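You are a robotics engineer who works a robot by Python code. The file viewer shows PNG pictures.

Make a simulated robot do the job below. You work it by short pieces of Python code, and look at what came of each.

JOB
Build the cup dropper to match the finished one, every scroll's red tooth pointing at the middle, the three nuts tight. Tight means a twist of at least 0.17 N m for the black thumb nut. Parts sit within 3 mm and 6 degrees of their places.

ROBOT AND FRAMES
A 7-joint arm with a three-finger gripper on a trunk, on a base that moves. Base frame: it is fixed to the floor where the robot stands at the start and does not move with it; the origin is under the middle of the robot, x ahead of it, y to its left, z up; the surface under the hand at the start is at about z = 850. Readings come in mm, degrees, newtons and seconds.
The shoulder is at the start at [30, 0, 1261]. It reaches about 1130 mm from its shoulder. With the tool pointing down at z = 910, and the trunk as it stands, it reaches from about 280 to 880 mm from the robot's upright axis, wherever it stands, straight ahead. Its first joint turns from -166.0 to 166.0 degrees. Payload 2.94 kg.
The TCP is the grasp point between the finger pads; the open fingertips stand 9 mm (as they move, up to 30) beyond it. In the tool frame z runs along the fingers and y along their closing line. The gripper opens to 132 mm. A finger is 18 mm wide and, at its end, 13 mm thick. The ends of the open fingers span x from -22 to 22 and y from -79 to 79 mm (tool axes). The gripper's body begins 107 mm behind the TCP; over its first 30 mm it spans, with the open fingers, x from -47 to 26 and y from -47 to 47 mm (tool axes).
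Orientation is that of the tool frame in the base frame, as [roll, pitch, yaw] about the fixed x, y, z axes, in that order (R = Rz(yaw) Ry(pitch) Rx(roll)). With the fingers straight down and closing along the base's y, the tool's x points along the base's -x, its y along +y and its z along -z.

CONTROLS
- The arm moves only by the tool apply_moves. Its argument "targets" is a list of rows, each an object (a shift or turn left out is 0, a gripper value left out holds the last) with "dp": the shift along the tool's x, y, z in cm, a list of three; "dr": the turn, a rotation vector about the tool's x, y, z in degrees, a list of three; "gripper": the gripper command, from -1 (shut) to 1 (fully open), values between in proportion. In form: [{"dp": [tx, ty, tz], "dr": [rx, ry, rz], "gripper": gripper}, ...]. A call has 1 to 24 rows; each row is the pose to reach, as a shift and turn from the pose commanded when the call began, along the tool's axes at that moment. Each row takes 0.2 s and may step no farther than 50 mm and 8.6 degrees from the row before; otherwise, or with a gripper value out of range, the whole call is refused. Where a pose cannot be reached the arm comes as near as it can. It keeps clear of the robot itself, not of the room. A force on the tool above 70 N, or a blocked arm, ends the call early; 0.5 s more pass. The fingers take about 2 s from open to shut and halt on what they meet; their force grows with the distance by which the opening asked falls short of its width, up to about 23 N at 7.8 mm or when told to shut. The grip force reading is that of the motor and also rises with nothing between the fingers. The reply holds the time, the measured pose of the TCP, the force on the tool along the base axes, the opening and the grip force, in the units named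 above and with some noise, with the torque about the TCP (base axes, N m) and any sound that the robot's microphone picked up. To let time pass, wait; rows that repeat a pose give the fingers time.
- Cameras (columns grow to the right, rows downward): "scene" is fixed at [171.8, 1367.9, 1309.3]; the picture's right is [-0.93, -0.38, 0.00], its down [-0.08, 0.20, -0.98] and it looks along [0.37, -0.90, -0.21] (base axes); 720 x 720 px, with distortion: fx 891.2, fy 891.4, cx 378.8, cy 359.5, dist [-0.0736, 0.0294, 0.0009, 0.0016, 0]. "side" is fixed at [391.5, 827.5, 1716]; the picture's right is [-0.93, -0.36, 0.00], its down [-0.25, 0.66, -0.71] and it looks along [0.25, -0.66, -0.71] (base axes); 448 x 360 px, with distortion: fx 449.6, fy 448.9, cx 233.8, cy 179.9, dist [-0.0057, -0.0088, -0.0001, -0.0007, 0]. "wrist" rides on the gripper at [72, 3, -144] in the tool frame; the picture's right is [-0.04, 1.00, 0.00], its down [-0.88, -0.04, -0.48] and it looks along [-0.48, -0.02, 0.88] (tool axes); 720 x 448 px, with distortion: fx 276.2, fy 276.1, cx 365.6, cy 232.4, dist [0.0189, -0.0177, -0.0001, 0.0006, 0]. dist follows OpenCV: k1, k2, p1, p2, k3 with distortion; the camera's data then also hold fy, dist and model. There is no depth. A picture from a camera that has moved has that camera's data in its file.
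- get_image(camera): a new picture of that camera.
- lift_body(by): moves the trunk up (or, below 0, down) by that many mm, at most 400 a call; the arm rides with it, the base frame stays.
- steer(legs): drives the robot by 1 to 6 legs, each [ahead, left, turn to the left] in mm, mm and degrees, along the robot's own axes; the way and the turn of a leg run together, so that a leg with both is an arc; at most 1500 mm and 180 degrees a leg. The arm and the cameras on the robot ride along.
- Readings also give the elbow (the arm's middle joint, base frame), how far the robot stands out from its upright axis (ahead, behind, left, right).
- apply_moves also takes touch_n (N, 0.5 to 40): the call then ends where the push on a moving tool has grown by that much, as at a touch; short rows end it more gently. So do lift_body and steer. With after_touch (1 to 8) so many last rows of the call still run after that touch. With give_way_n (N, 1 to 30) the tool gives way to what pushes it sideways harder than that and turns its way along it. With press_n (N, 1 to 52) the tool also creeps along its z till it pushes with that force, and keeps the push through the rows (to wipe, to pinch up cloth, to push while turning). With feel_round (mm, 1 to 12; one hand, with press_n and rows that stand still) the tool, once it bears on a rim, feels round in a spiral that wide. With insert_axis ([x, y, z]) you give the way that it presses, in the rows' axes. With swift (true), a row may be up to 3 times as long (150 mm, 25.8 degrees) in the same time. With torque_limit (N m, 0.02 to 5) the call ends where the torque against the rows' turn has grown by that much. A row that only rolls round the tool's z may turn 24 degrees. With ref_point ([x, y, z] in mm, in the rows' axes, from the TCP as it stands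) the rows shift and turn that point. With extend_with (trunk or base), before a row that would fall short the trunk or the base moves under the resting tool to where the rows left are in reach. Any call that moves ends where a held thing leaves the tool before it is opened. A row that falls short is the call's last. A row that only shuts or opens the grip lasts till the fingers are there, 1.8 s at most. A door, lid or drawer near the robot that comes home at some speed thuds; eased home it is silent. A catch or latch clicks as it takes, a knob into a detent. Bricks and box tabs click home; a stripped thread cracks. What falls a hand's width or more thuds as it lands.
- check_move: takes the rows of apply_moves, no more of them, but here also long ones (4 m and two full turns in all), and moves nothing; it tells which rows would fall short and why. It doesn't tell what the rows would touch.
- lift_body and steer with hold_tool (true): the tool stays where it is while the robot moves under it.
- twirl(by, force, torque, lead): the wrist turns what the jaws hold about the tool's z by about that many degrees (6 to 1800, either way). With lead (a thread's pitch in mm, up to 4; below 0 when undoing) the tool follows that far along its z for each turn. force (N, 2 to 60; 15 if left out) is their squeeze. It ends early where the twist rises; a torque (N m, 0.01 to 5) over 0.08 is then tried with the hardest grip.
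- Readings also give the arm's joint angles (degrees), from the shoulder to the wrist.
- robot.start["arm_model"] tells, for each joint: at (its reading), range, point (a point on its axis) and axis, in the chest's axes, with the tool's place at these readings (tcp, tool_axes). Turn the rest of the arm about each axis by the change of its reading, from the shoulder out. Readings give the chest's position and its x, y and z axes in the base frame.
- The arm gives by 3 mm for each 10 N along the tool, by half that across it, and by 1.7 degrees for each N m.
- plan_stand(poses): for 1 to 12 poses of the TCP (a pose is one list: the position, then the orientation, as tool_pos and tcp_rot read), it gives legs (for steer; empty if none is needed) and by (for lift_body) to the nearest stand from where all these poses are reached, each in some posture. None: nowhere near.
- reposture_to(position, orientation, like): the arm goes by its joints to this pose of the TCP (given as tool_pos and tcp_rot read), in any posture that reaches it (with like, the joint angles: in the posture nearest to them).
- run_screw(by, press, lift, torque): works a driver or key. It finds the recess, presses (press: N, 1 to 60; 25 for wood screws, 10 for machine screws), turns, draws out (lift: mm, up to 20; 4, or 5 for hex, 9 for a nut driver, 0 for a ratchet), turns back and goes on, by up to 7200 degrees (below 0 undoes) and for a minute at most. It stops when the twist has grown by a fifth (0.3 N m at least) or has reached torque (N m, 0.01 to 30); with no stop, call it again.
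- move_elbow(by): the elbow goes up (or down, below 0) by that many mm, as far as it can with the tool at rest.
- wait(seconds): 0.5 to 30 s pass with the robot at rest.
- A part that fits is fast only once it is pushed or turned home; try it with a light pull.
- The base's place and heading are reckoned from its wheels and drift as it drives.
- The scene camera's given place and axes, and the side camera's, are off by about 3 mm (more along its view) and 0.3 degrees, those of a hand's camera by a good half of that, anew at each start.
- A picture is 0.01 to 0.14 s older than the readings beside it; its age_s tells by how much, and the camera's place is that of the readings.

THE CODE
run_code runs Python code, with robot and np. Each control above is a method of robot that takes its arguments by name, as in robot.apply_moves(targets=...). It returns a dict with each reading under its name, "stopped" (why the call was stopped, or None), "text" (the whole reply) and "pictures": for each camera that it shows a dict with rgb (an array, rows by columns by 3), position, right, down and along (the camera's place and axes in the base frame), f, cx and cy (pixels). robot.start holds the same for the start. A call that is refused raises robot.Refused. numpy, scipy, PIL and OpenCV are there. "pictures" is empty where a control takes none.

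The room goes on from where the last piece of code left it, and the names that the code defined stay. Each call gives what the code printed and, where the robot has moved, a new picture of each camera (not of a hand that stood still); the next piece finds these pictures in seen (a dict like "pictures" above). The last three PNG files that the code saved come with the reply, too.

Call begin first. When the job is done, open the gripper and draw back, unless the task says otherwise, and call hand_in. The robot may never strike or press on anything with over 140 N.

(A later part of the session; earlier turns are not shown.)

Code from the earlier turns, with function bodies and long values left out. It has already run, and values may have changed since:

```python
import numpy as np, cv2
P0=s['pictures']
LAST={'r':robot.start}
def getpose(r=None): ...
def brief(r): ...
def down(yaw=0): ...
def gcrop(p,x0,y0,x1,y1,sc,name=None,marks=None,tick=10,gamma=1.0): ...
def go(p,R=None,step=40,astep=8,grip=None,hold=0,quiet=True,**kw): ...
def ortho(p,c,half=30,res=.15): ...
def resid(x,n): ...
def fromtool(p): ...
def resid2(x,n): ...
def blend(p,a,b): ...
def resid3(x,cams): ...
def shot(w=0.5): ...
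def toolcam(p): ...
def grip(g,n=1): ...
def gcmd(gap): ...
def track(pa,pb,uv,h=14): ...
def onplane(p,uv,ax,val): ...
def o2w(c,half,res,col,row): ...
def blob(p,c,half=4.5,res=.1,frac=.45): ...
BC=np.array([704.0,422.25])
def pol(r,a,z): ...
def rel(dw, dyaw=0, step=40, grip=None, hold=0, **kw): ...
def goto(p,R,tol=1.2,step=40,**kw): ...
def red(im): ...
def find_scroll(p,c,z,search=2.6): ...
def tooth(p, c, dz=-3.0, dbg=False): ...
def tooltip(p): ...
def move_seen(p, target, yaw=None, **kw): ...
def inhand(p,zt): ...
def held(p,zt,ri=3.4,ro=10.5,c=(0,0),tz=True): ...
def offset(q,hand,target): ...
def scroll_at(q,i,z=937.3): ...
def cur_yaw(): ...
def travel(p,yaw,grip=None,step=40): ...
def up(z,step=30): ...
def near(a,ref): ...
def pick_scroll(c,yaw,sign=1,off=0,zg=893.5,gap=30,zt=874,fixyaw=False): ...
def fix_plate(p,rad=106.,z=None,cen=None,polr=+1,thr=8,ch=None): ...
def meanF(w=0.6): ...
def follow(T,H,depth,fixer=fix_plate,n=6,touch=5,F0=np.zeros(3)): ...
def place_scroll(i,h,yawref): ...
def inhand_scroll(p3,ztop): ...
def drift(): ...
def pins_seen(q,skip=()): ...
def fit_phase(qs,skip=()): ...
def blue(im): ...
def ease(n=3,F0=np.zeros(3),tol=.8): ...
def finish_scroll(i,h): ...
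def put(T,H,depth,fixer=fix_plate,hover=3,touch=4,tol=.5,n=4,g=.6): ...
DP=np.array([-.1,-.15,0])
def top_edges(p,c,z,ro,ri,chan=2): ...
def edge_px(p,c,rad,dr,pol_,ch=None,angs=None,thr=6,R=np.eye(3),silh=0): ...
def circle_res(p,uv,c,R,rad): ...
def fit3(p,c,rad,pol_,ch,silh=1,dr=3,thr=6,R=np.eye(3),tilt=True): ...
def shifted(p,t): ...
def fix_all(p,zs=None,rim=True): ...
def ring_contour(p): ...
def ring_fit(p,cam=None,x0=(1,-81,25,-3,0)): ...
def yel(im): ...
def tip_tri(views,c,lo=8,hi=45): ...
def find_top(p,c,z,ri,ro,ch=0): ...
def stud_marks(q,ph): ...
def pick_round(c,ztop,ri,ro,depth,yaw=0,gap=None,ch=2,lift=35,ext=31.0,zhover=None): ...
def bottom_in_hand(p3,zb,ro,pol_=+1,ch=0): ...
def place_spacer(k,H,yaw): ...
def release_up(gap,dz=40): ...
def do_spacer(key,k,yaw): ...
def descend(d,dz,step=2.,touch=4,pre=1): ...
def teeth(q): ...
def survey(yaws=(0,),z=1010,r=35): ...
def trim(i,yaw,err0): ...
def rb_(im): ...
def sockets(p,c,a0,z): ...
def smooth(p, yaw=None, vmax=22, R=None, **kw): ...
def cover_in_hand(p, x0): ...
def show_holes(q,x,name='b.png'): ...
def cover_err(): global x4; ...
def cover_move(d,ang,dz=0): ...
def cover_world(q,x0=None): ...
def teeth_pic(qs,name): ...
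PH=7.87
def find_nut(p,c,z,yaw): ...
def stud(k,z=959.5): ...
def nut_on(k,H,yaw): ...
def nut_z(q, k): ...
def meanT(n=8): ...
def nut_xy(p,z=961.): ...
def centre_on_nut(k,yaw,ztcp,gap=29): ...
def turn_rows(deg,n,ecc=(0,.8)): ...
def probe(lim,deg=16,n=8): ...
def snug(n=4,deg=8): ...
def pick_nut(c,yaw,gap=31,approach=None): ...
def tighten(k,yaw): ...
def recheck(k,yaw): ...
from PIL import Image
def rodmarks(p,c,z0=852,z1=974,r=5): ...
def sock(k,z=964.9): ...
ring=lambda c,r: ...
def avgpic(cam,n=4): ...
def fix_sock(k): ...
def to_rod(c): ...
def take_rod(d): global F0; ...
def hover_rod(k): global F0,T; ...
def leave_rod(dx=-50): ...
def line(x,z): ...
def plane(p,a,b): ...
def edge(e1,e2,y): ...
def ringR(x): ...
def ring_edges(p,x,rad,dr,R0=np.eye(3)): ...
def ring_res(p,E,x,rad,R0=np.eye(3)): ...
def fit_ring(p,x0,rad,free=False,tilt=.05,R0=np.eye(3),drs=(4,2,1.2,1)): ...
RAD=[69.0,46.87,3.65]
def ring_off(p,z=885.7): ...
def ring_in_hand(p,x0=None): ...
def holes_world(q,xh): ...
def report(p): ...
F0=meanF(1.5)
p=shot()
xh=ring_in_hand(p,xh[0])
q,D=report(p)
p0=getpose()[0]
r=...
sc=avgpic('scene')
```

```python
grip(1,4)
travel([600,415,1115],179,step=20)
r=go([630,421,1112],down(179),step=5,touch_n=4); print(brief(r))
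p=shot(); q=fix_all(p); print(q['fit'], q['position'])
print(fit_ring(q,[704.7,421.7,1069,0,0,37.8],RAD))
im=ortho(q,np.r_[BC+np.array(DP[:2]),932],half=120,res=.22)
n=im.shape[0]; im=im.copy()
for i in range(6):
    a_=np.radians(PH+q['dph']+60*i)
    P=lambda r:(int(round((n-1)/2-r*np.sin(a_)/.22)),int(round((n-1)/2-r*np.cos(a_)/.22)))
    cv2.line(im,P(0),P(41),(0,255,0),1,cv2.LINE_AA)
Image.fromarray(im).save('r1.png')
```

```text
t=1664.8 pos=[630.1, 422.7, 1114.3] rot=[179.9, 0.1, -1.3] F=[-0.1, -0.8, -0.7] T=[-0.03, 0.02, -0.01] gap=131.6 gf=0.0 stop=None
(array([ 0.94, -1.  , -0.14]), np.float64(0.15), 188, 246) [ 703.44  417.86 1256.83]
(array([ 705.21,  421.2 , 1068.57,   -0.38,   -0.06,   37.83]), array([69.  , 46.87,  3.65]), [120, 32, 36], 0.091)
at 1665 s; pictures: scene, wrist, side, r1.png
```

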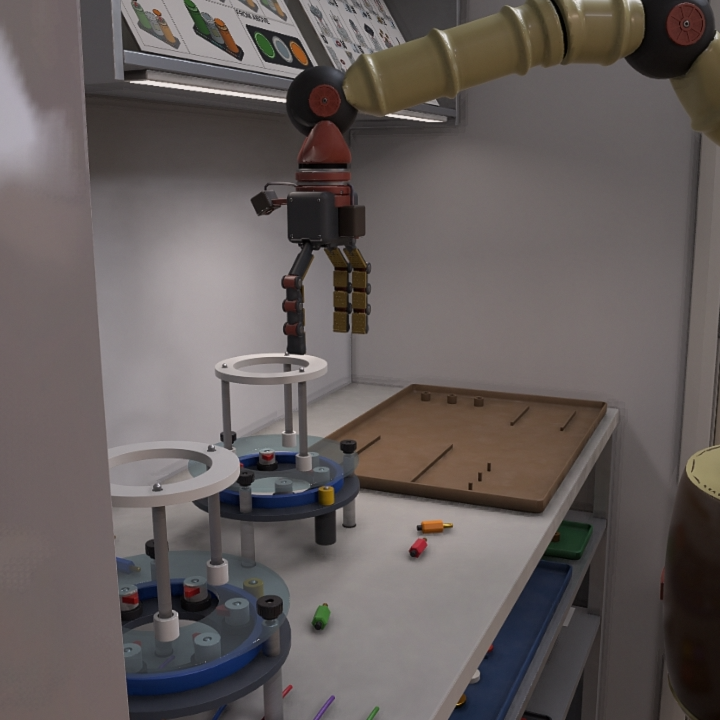

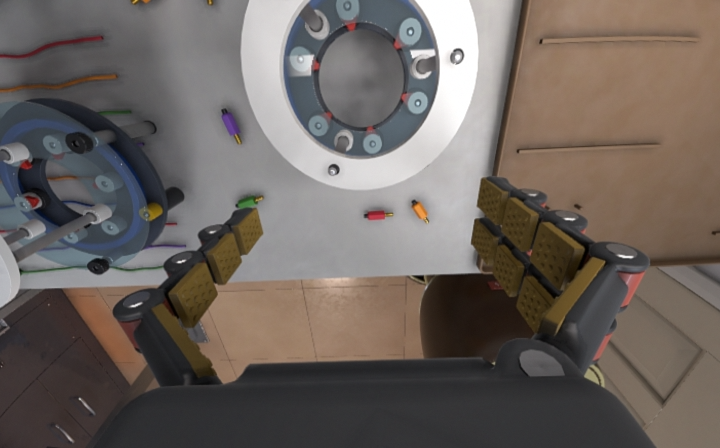

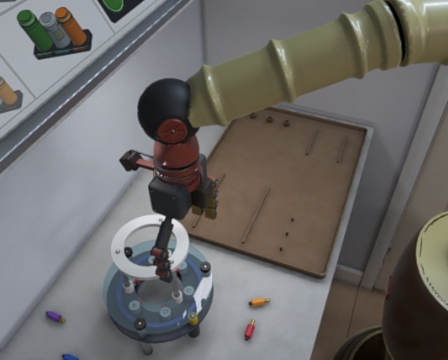

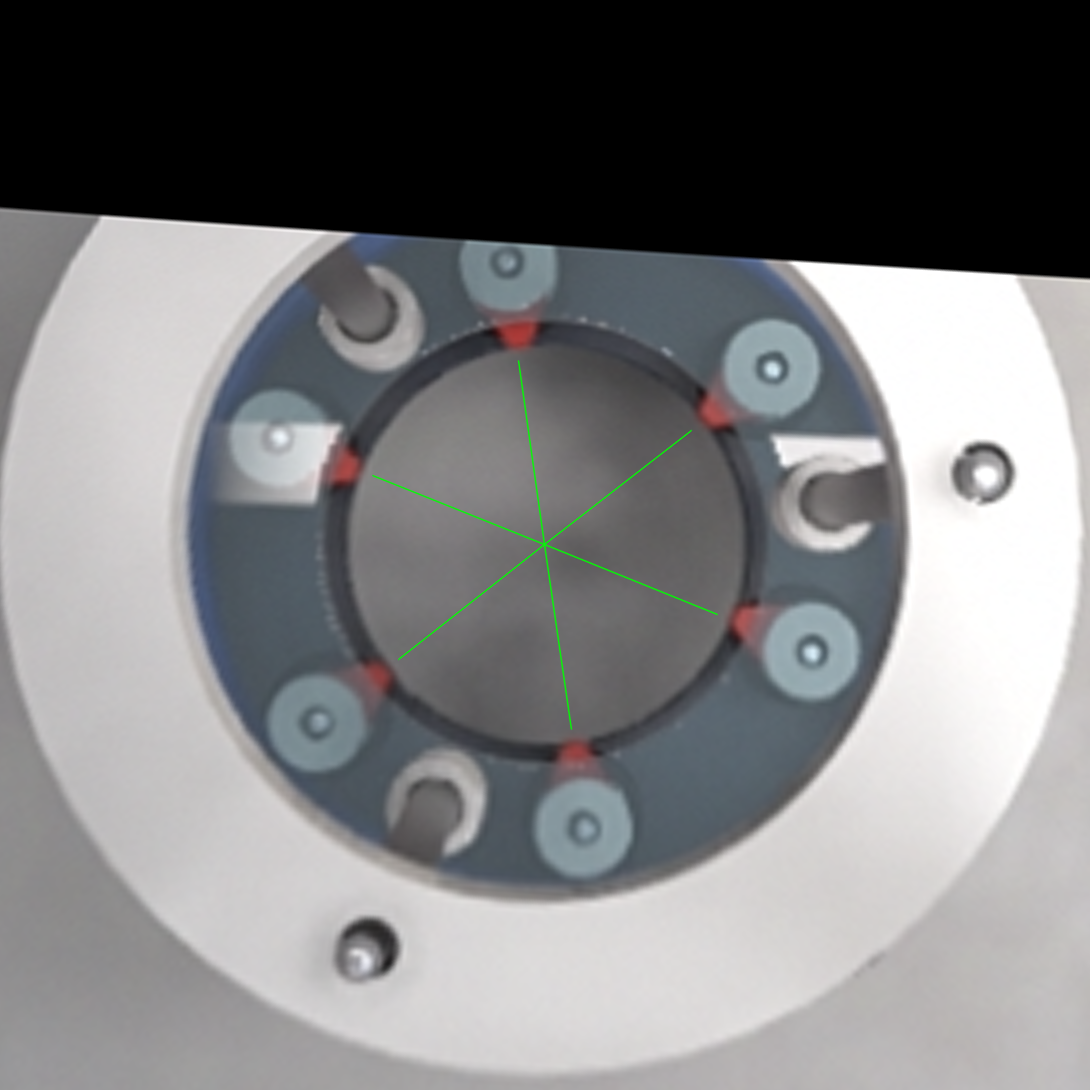

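```python
teeth_pic([q],'r1.png')
go([560,421,1130],down(179),step=15)
travel([520,430,1150],20,step=30)
travel([540,590,1150],15,step=30)
p=shot(); gcrop(p,120,20,620,330,2.6,'r2.png',tick=50,gamma=.85)
travel([480,250,1150],0,step=30)
sc=avgpic('scene'); sd=avgpic('side')
a_=np.hstack([P0['scene']['rgb'][300:720,90:630],sc['rgb'][300:720,90:630]])
b_=np.hstack([cv2.resize(P0['side']['rgb'],(540,434)),cv2.resize(sd['rgb'],(540,434))])
Image.fromarray(np.vstack([a_,b_])).resize((1512,1196),Image.LANCZOS).save('r3.png')
print(brief(LAST['r']))
```

```text
t=1677.7 pos=[482.4, 249.5, 1150.1] rot=[179.5, -0.4, 179.8] F=[1.2, 0.5, 0.1] T=[-0.04, 0.01, 0.02] gap=131.6 gf=0.2 stop=None
at 1678 s; pictures: scene, wrist, side, r1.png, r2.png, r3.png
```

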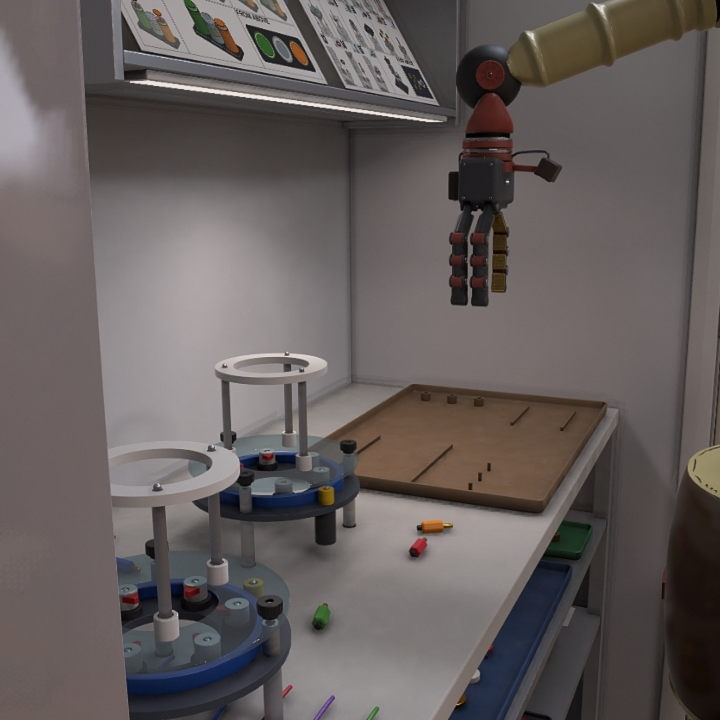

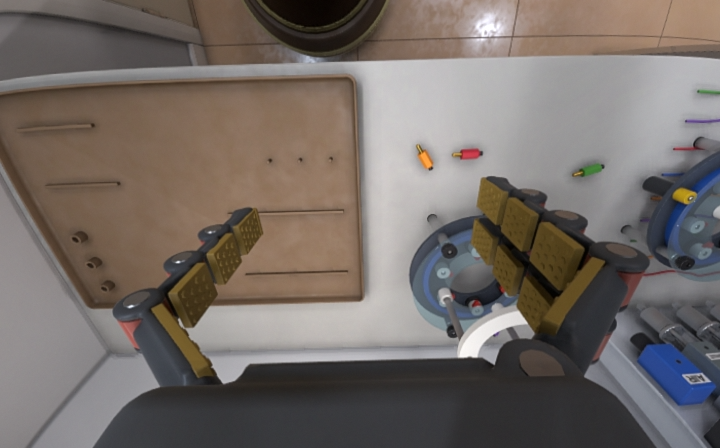

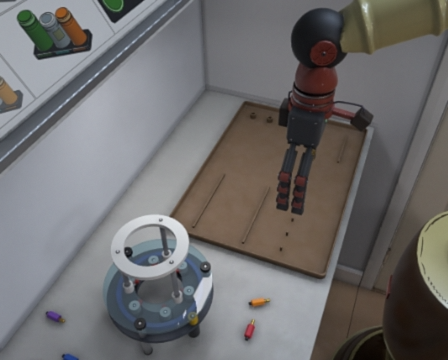

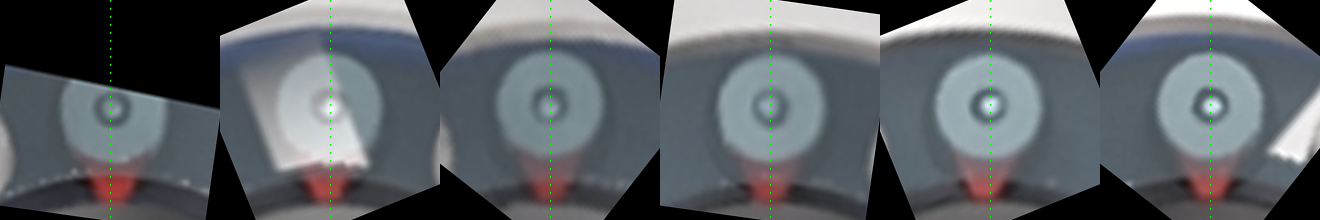

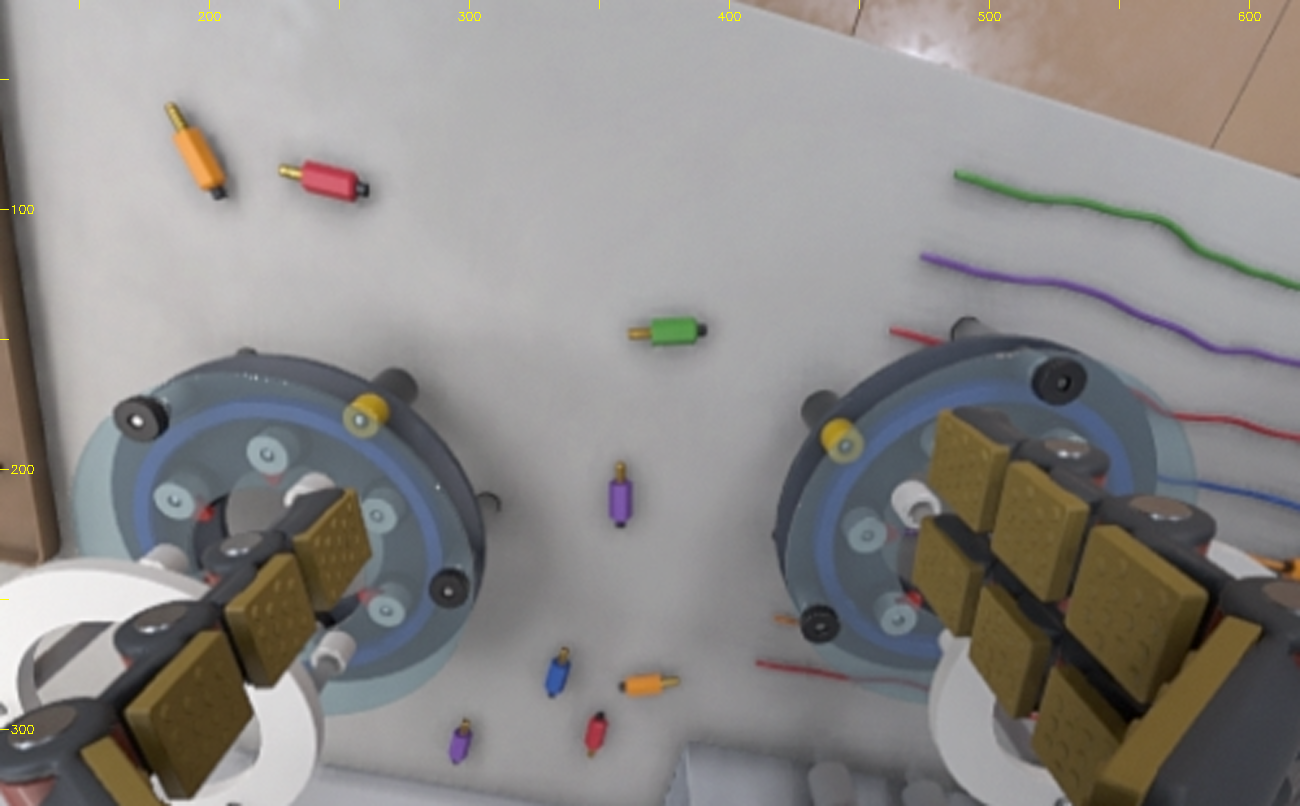

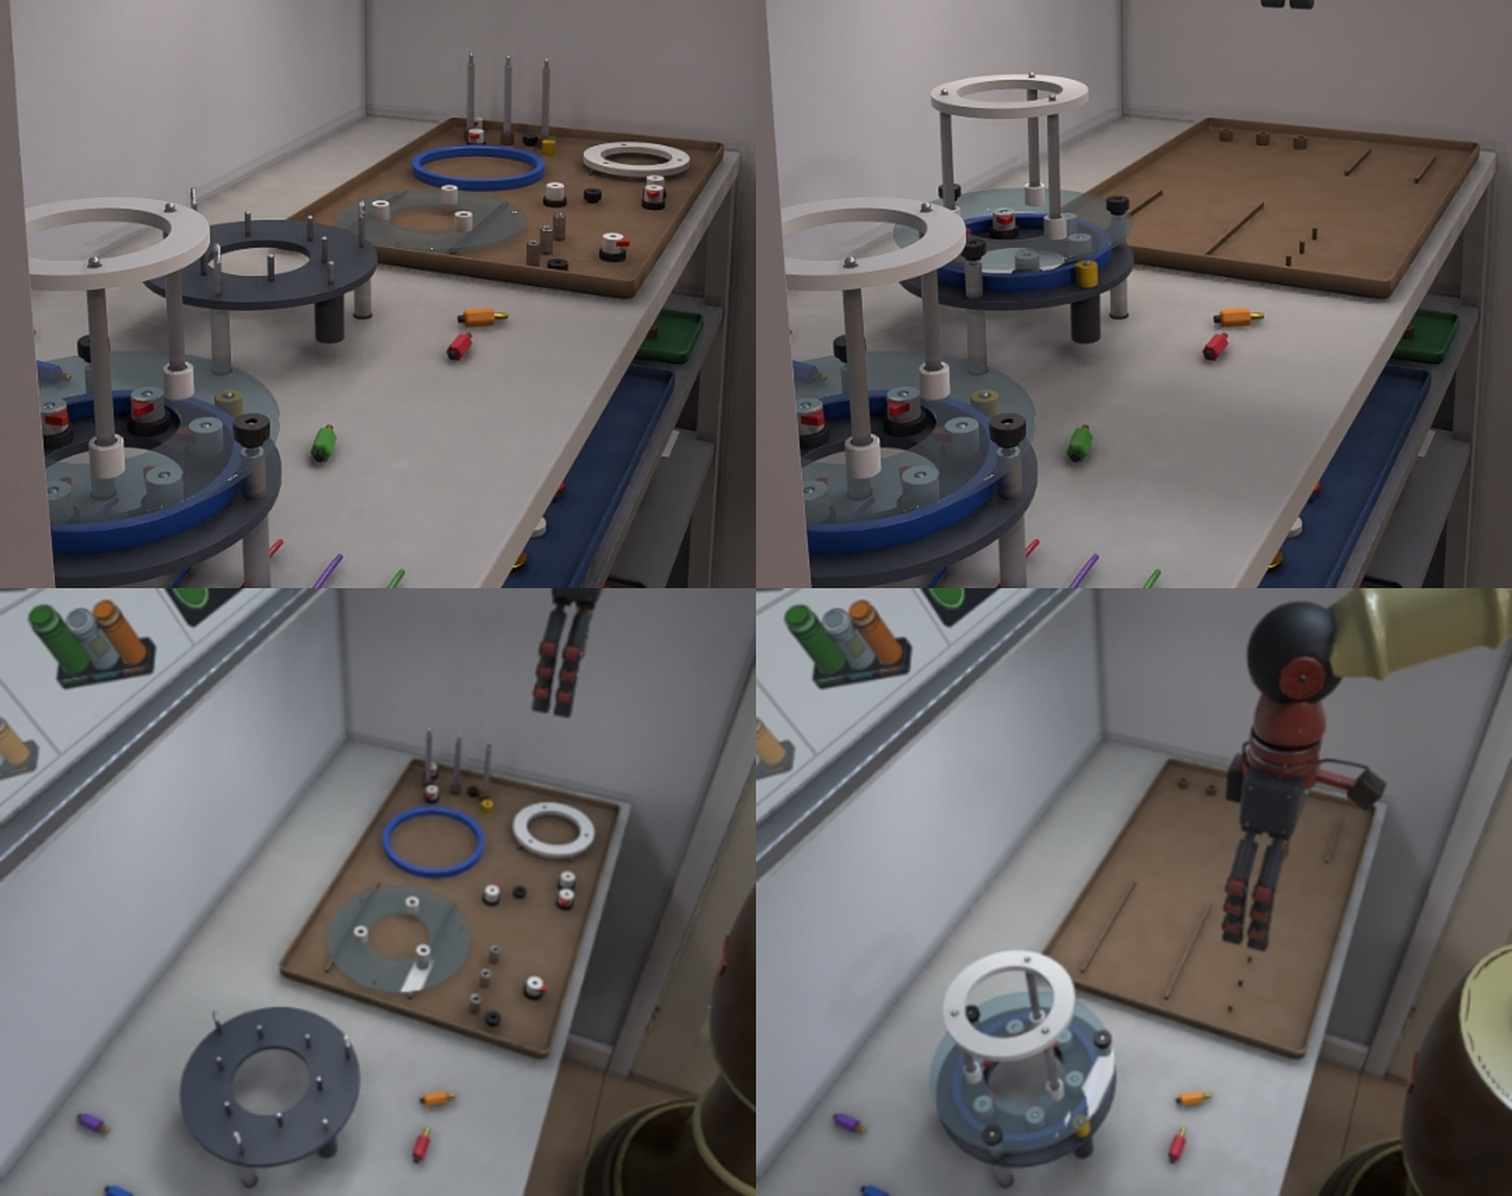

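Request:
hand_in()

```text
Handed in.
```

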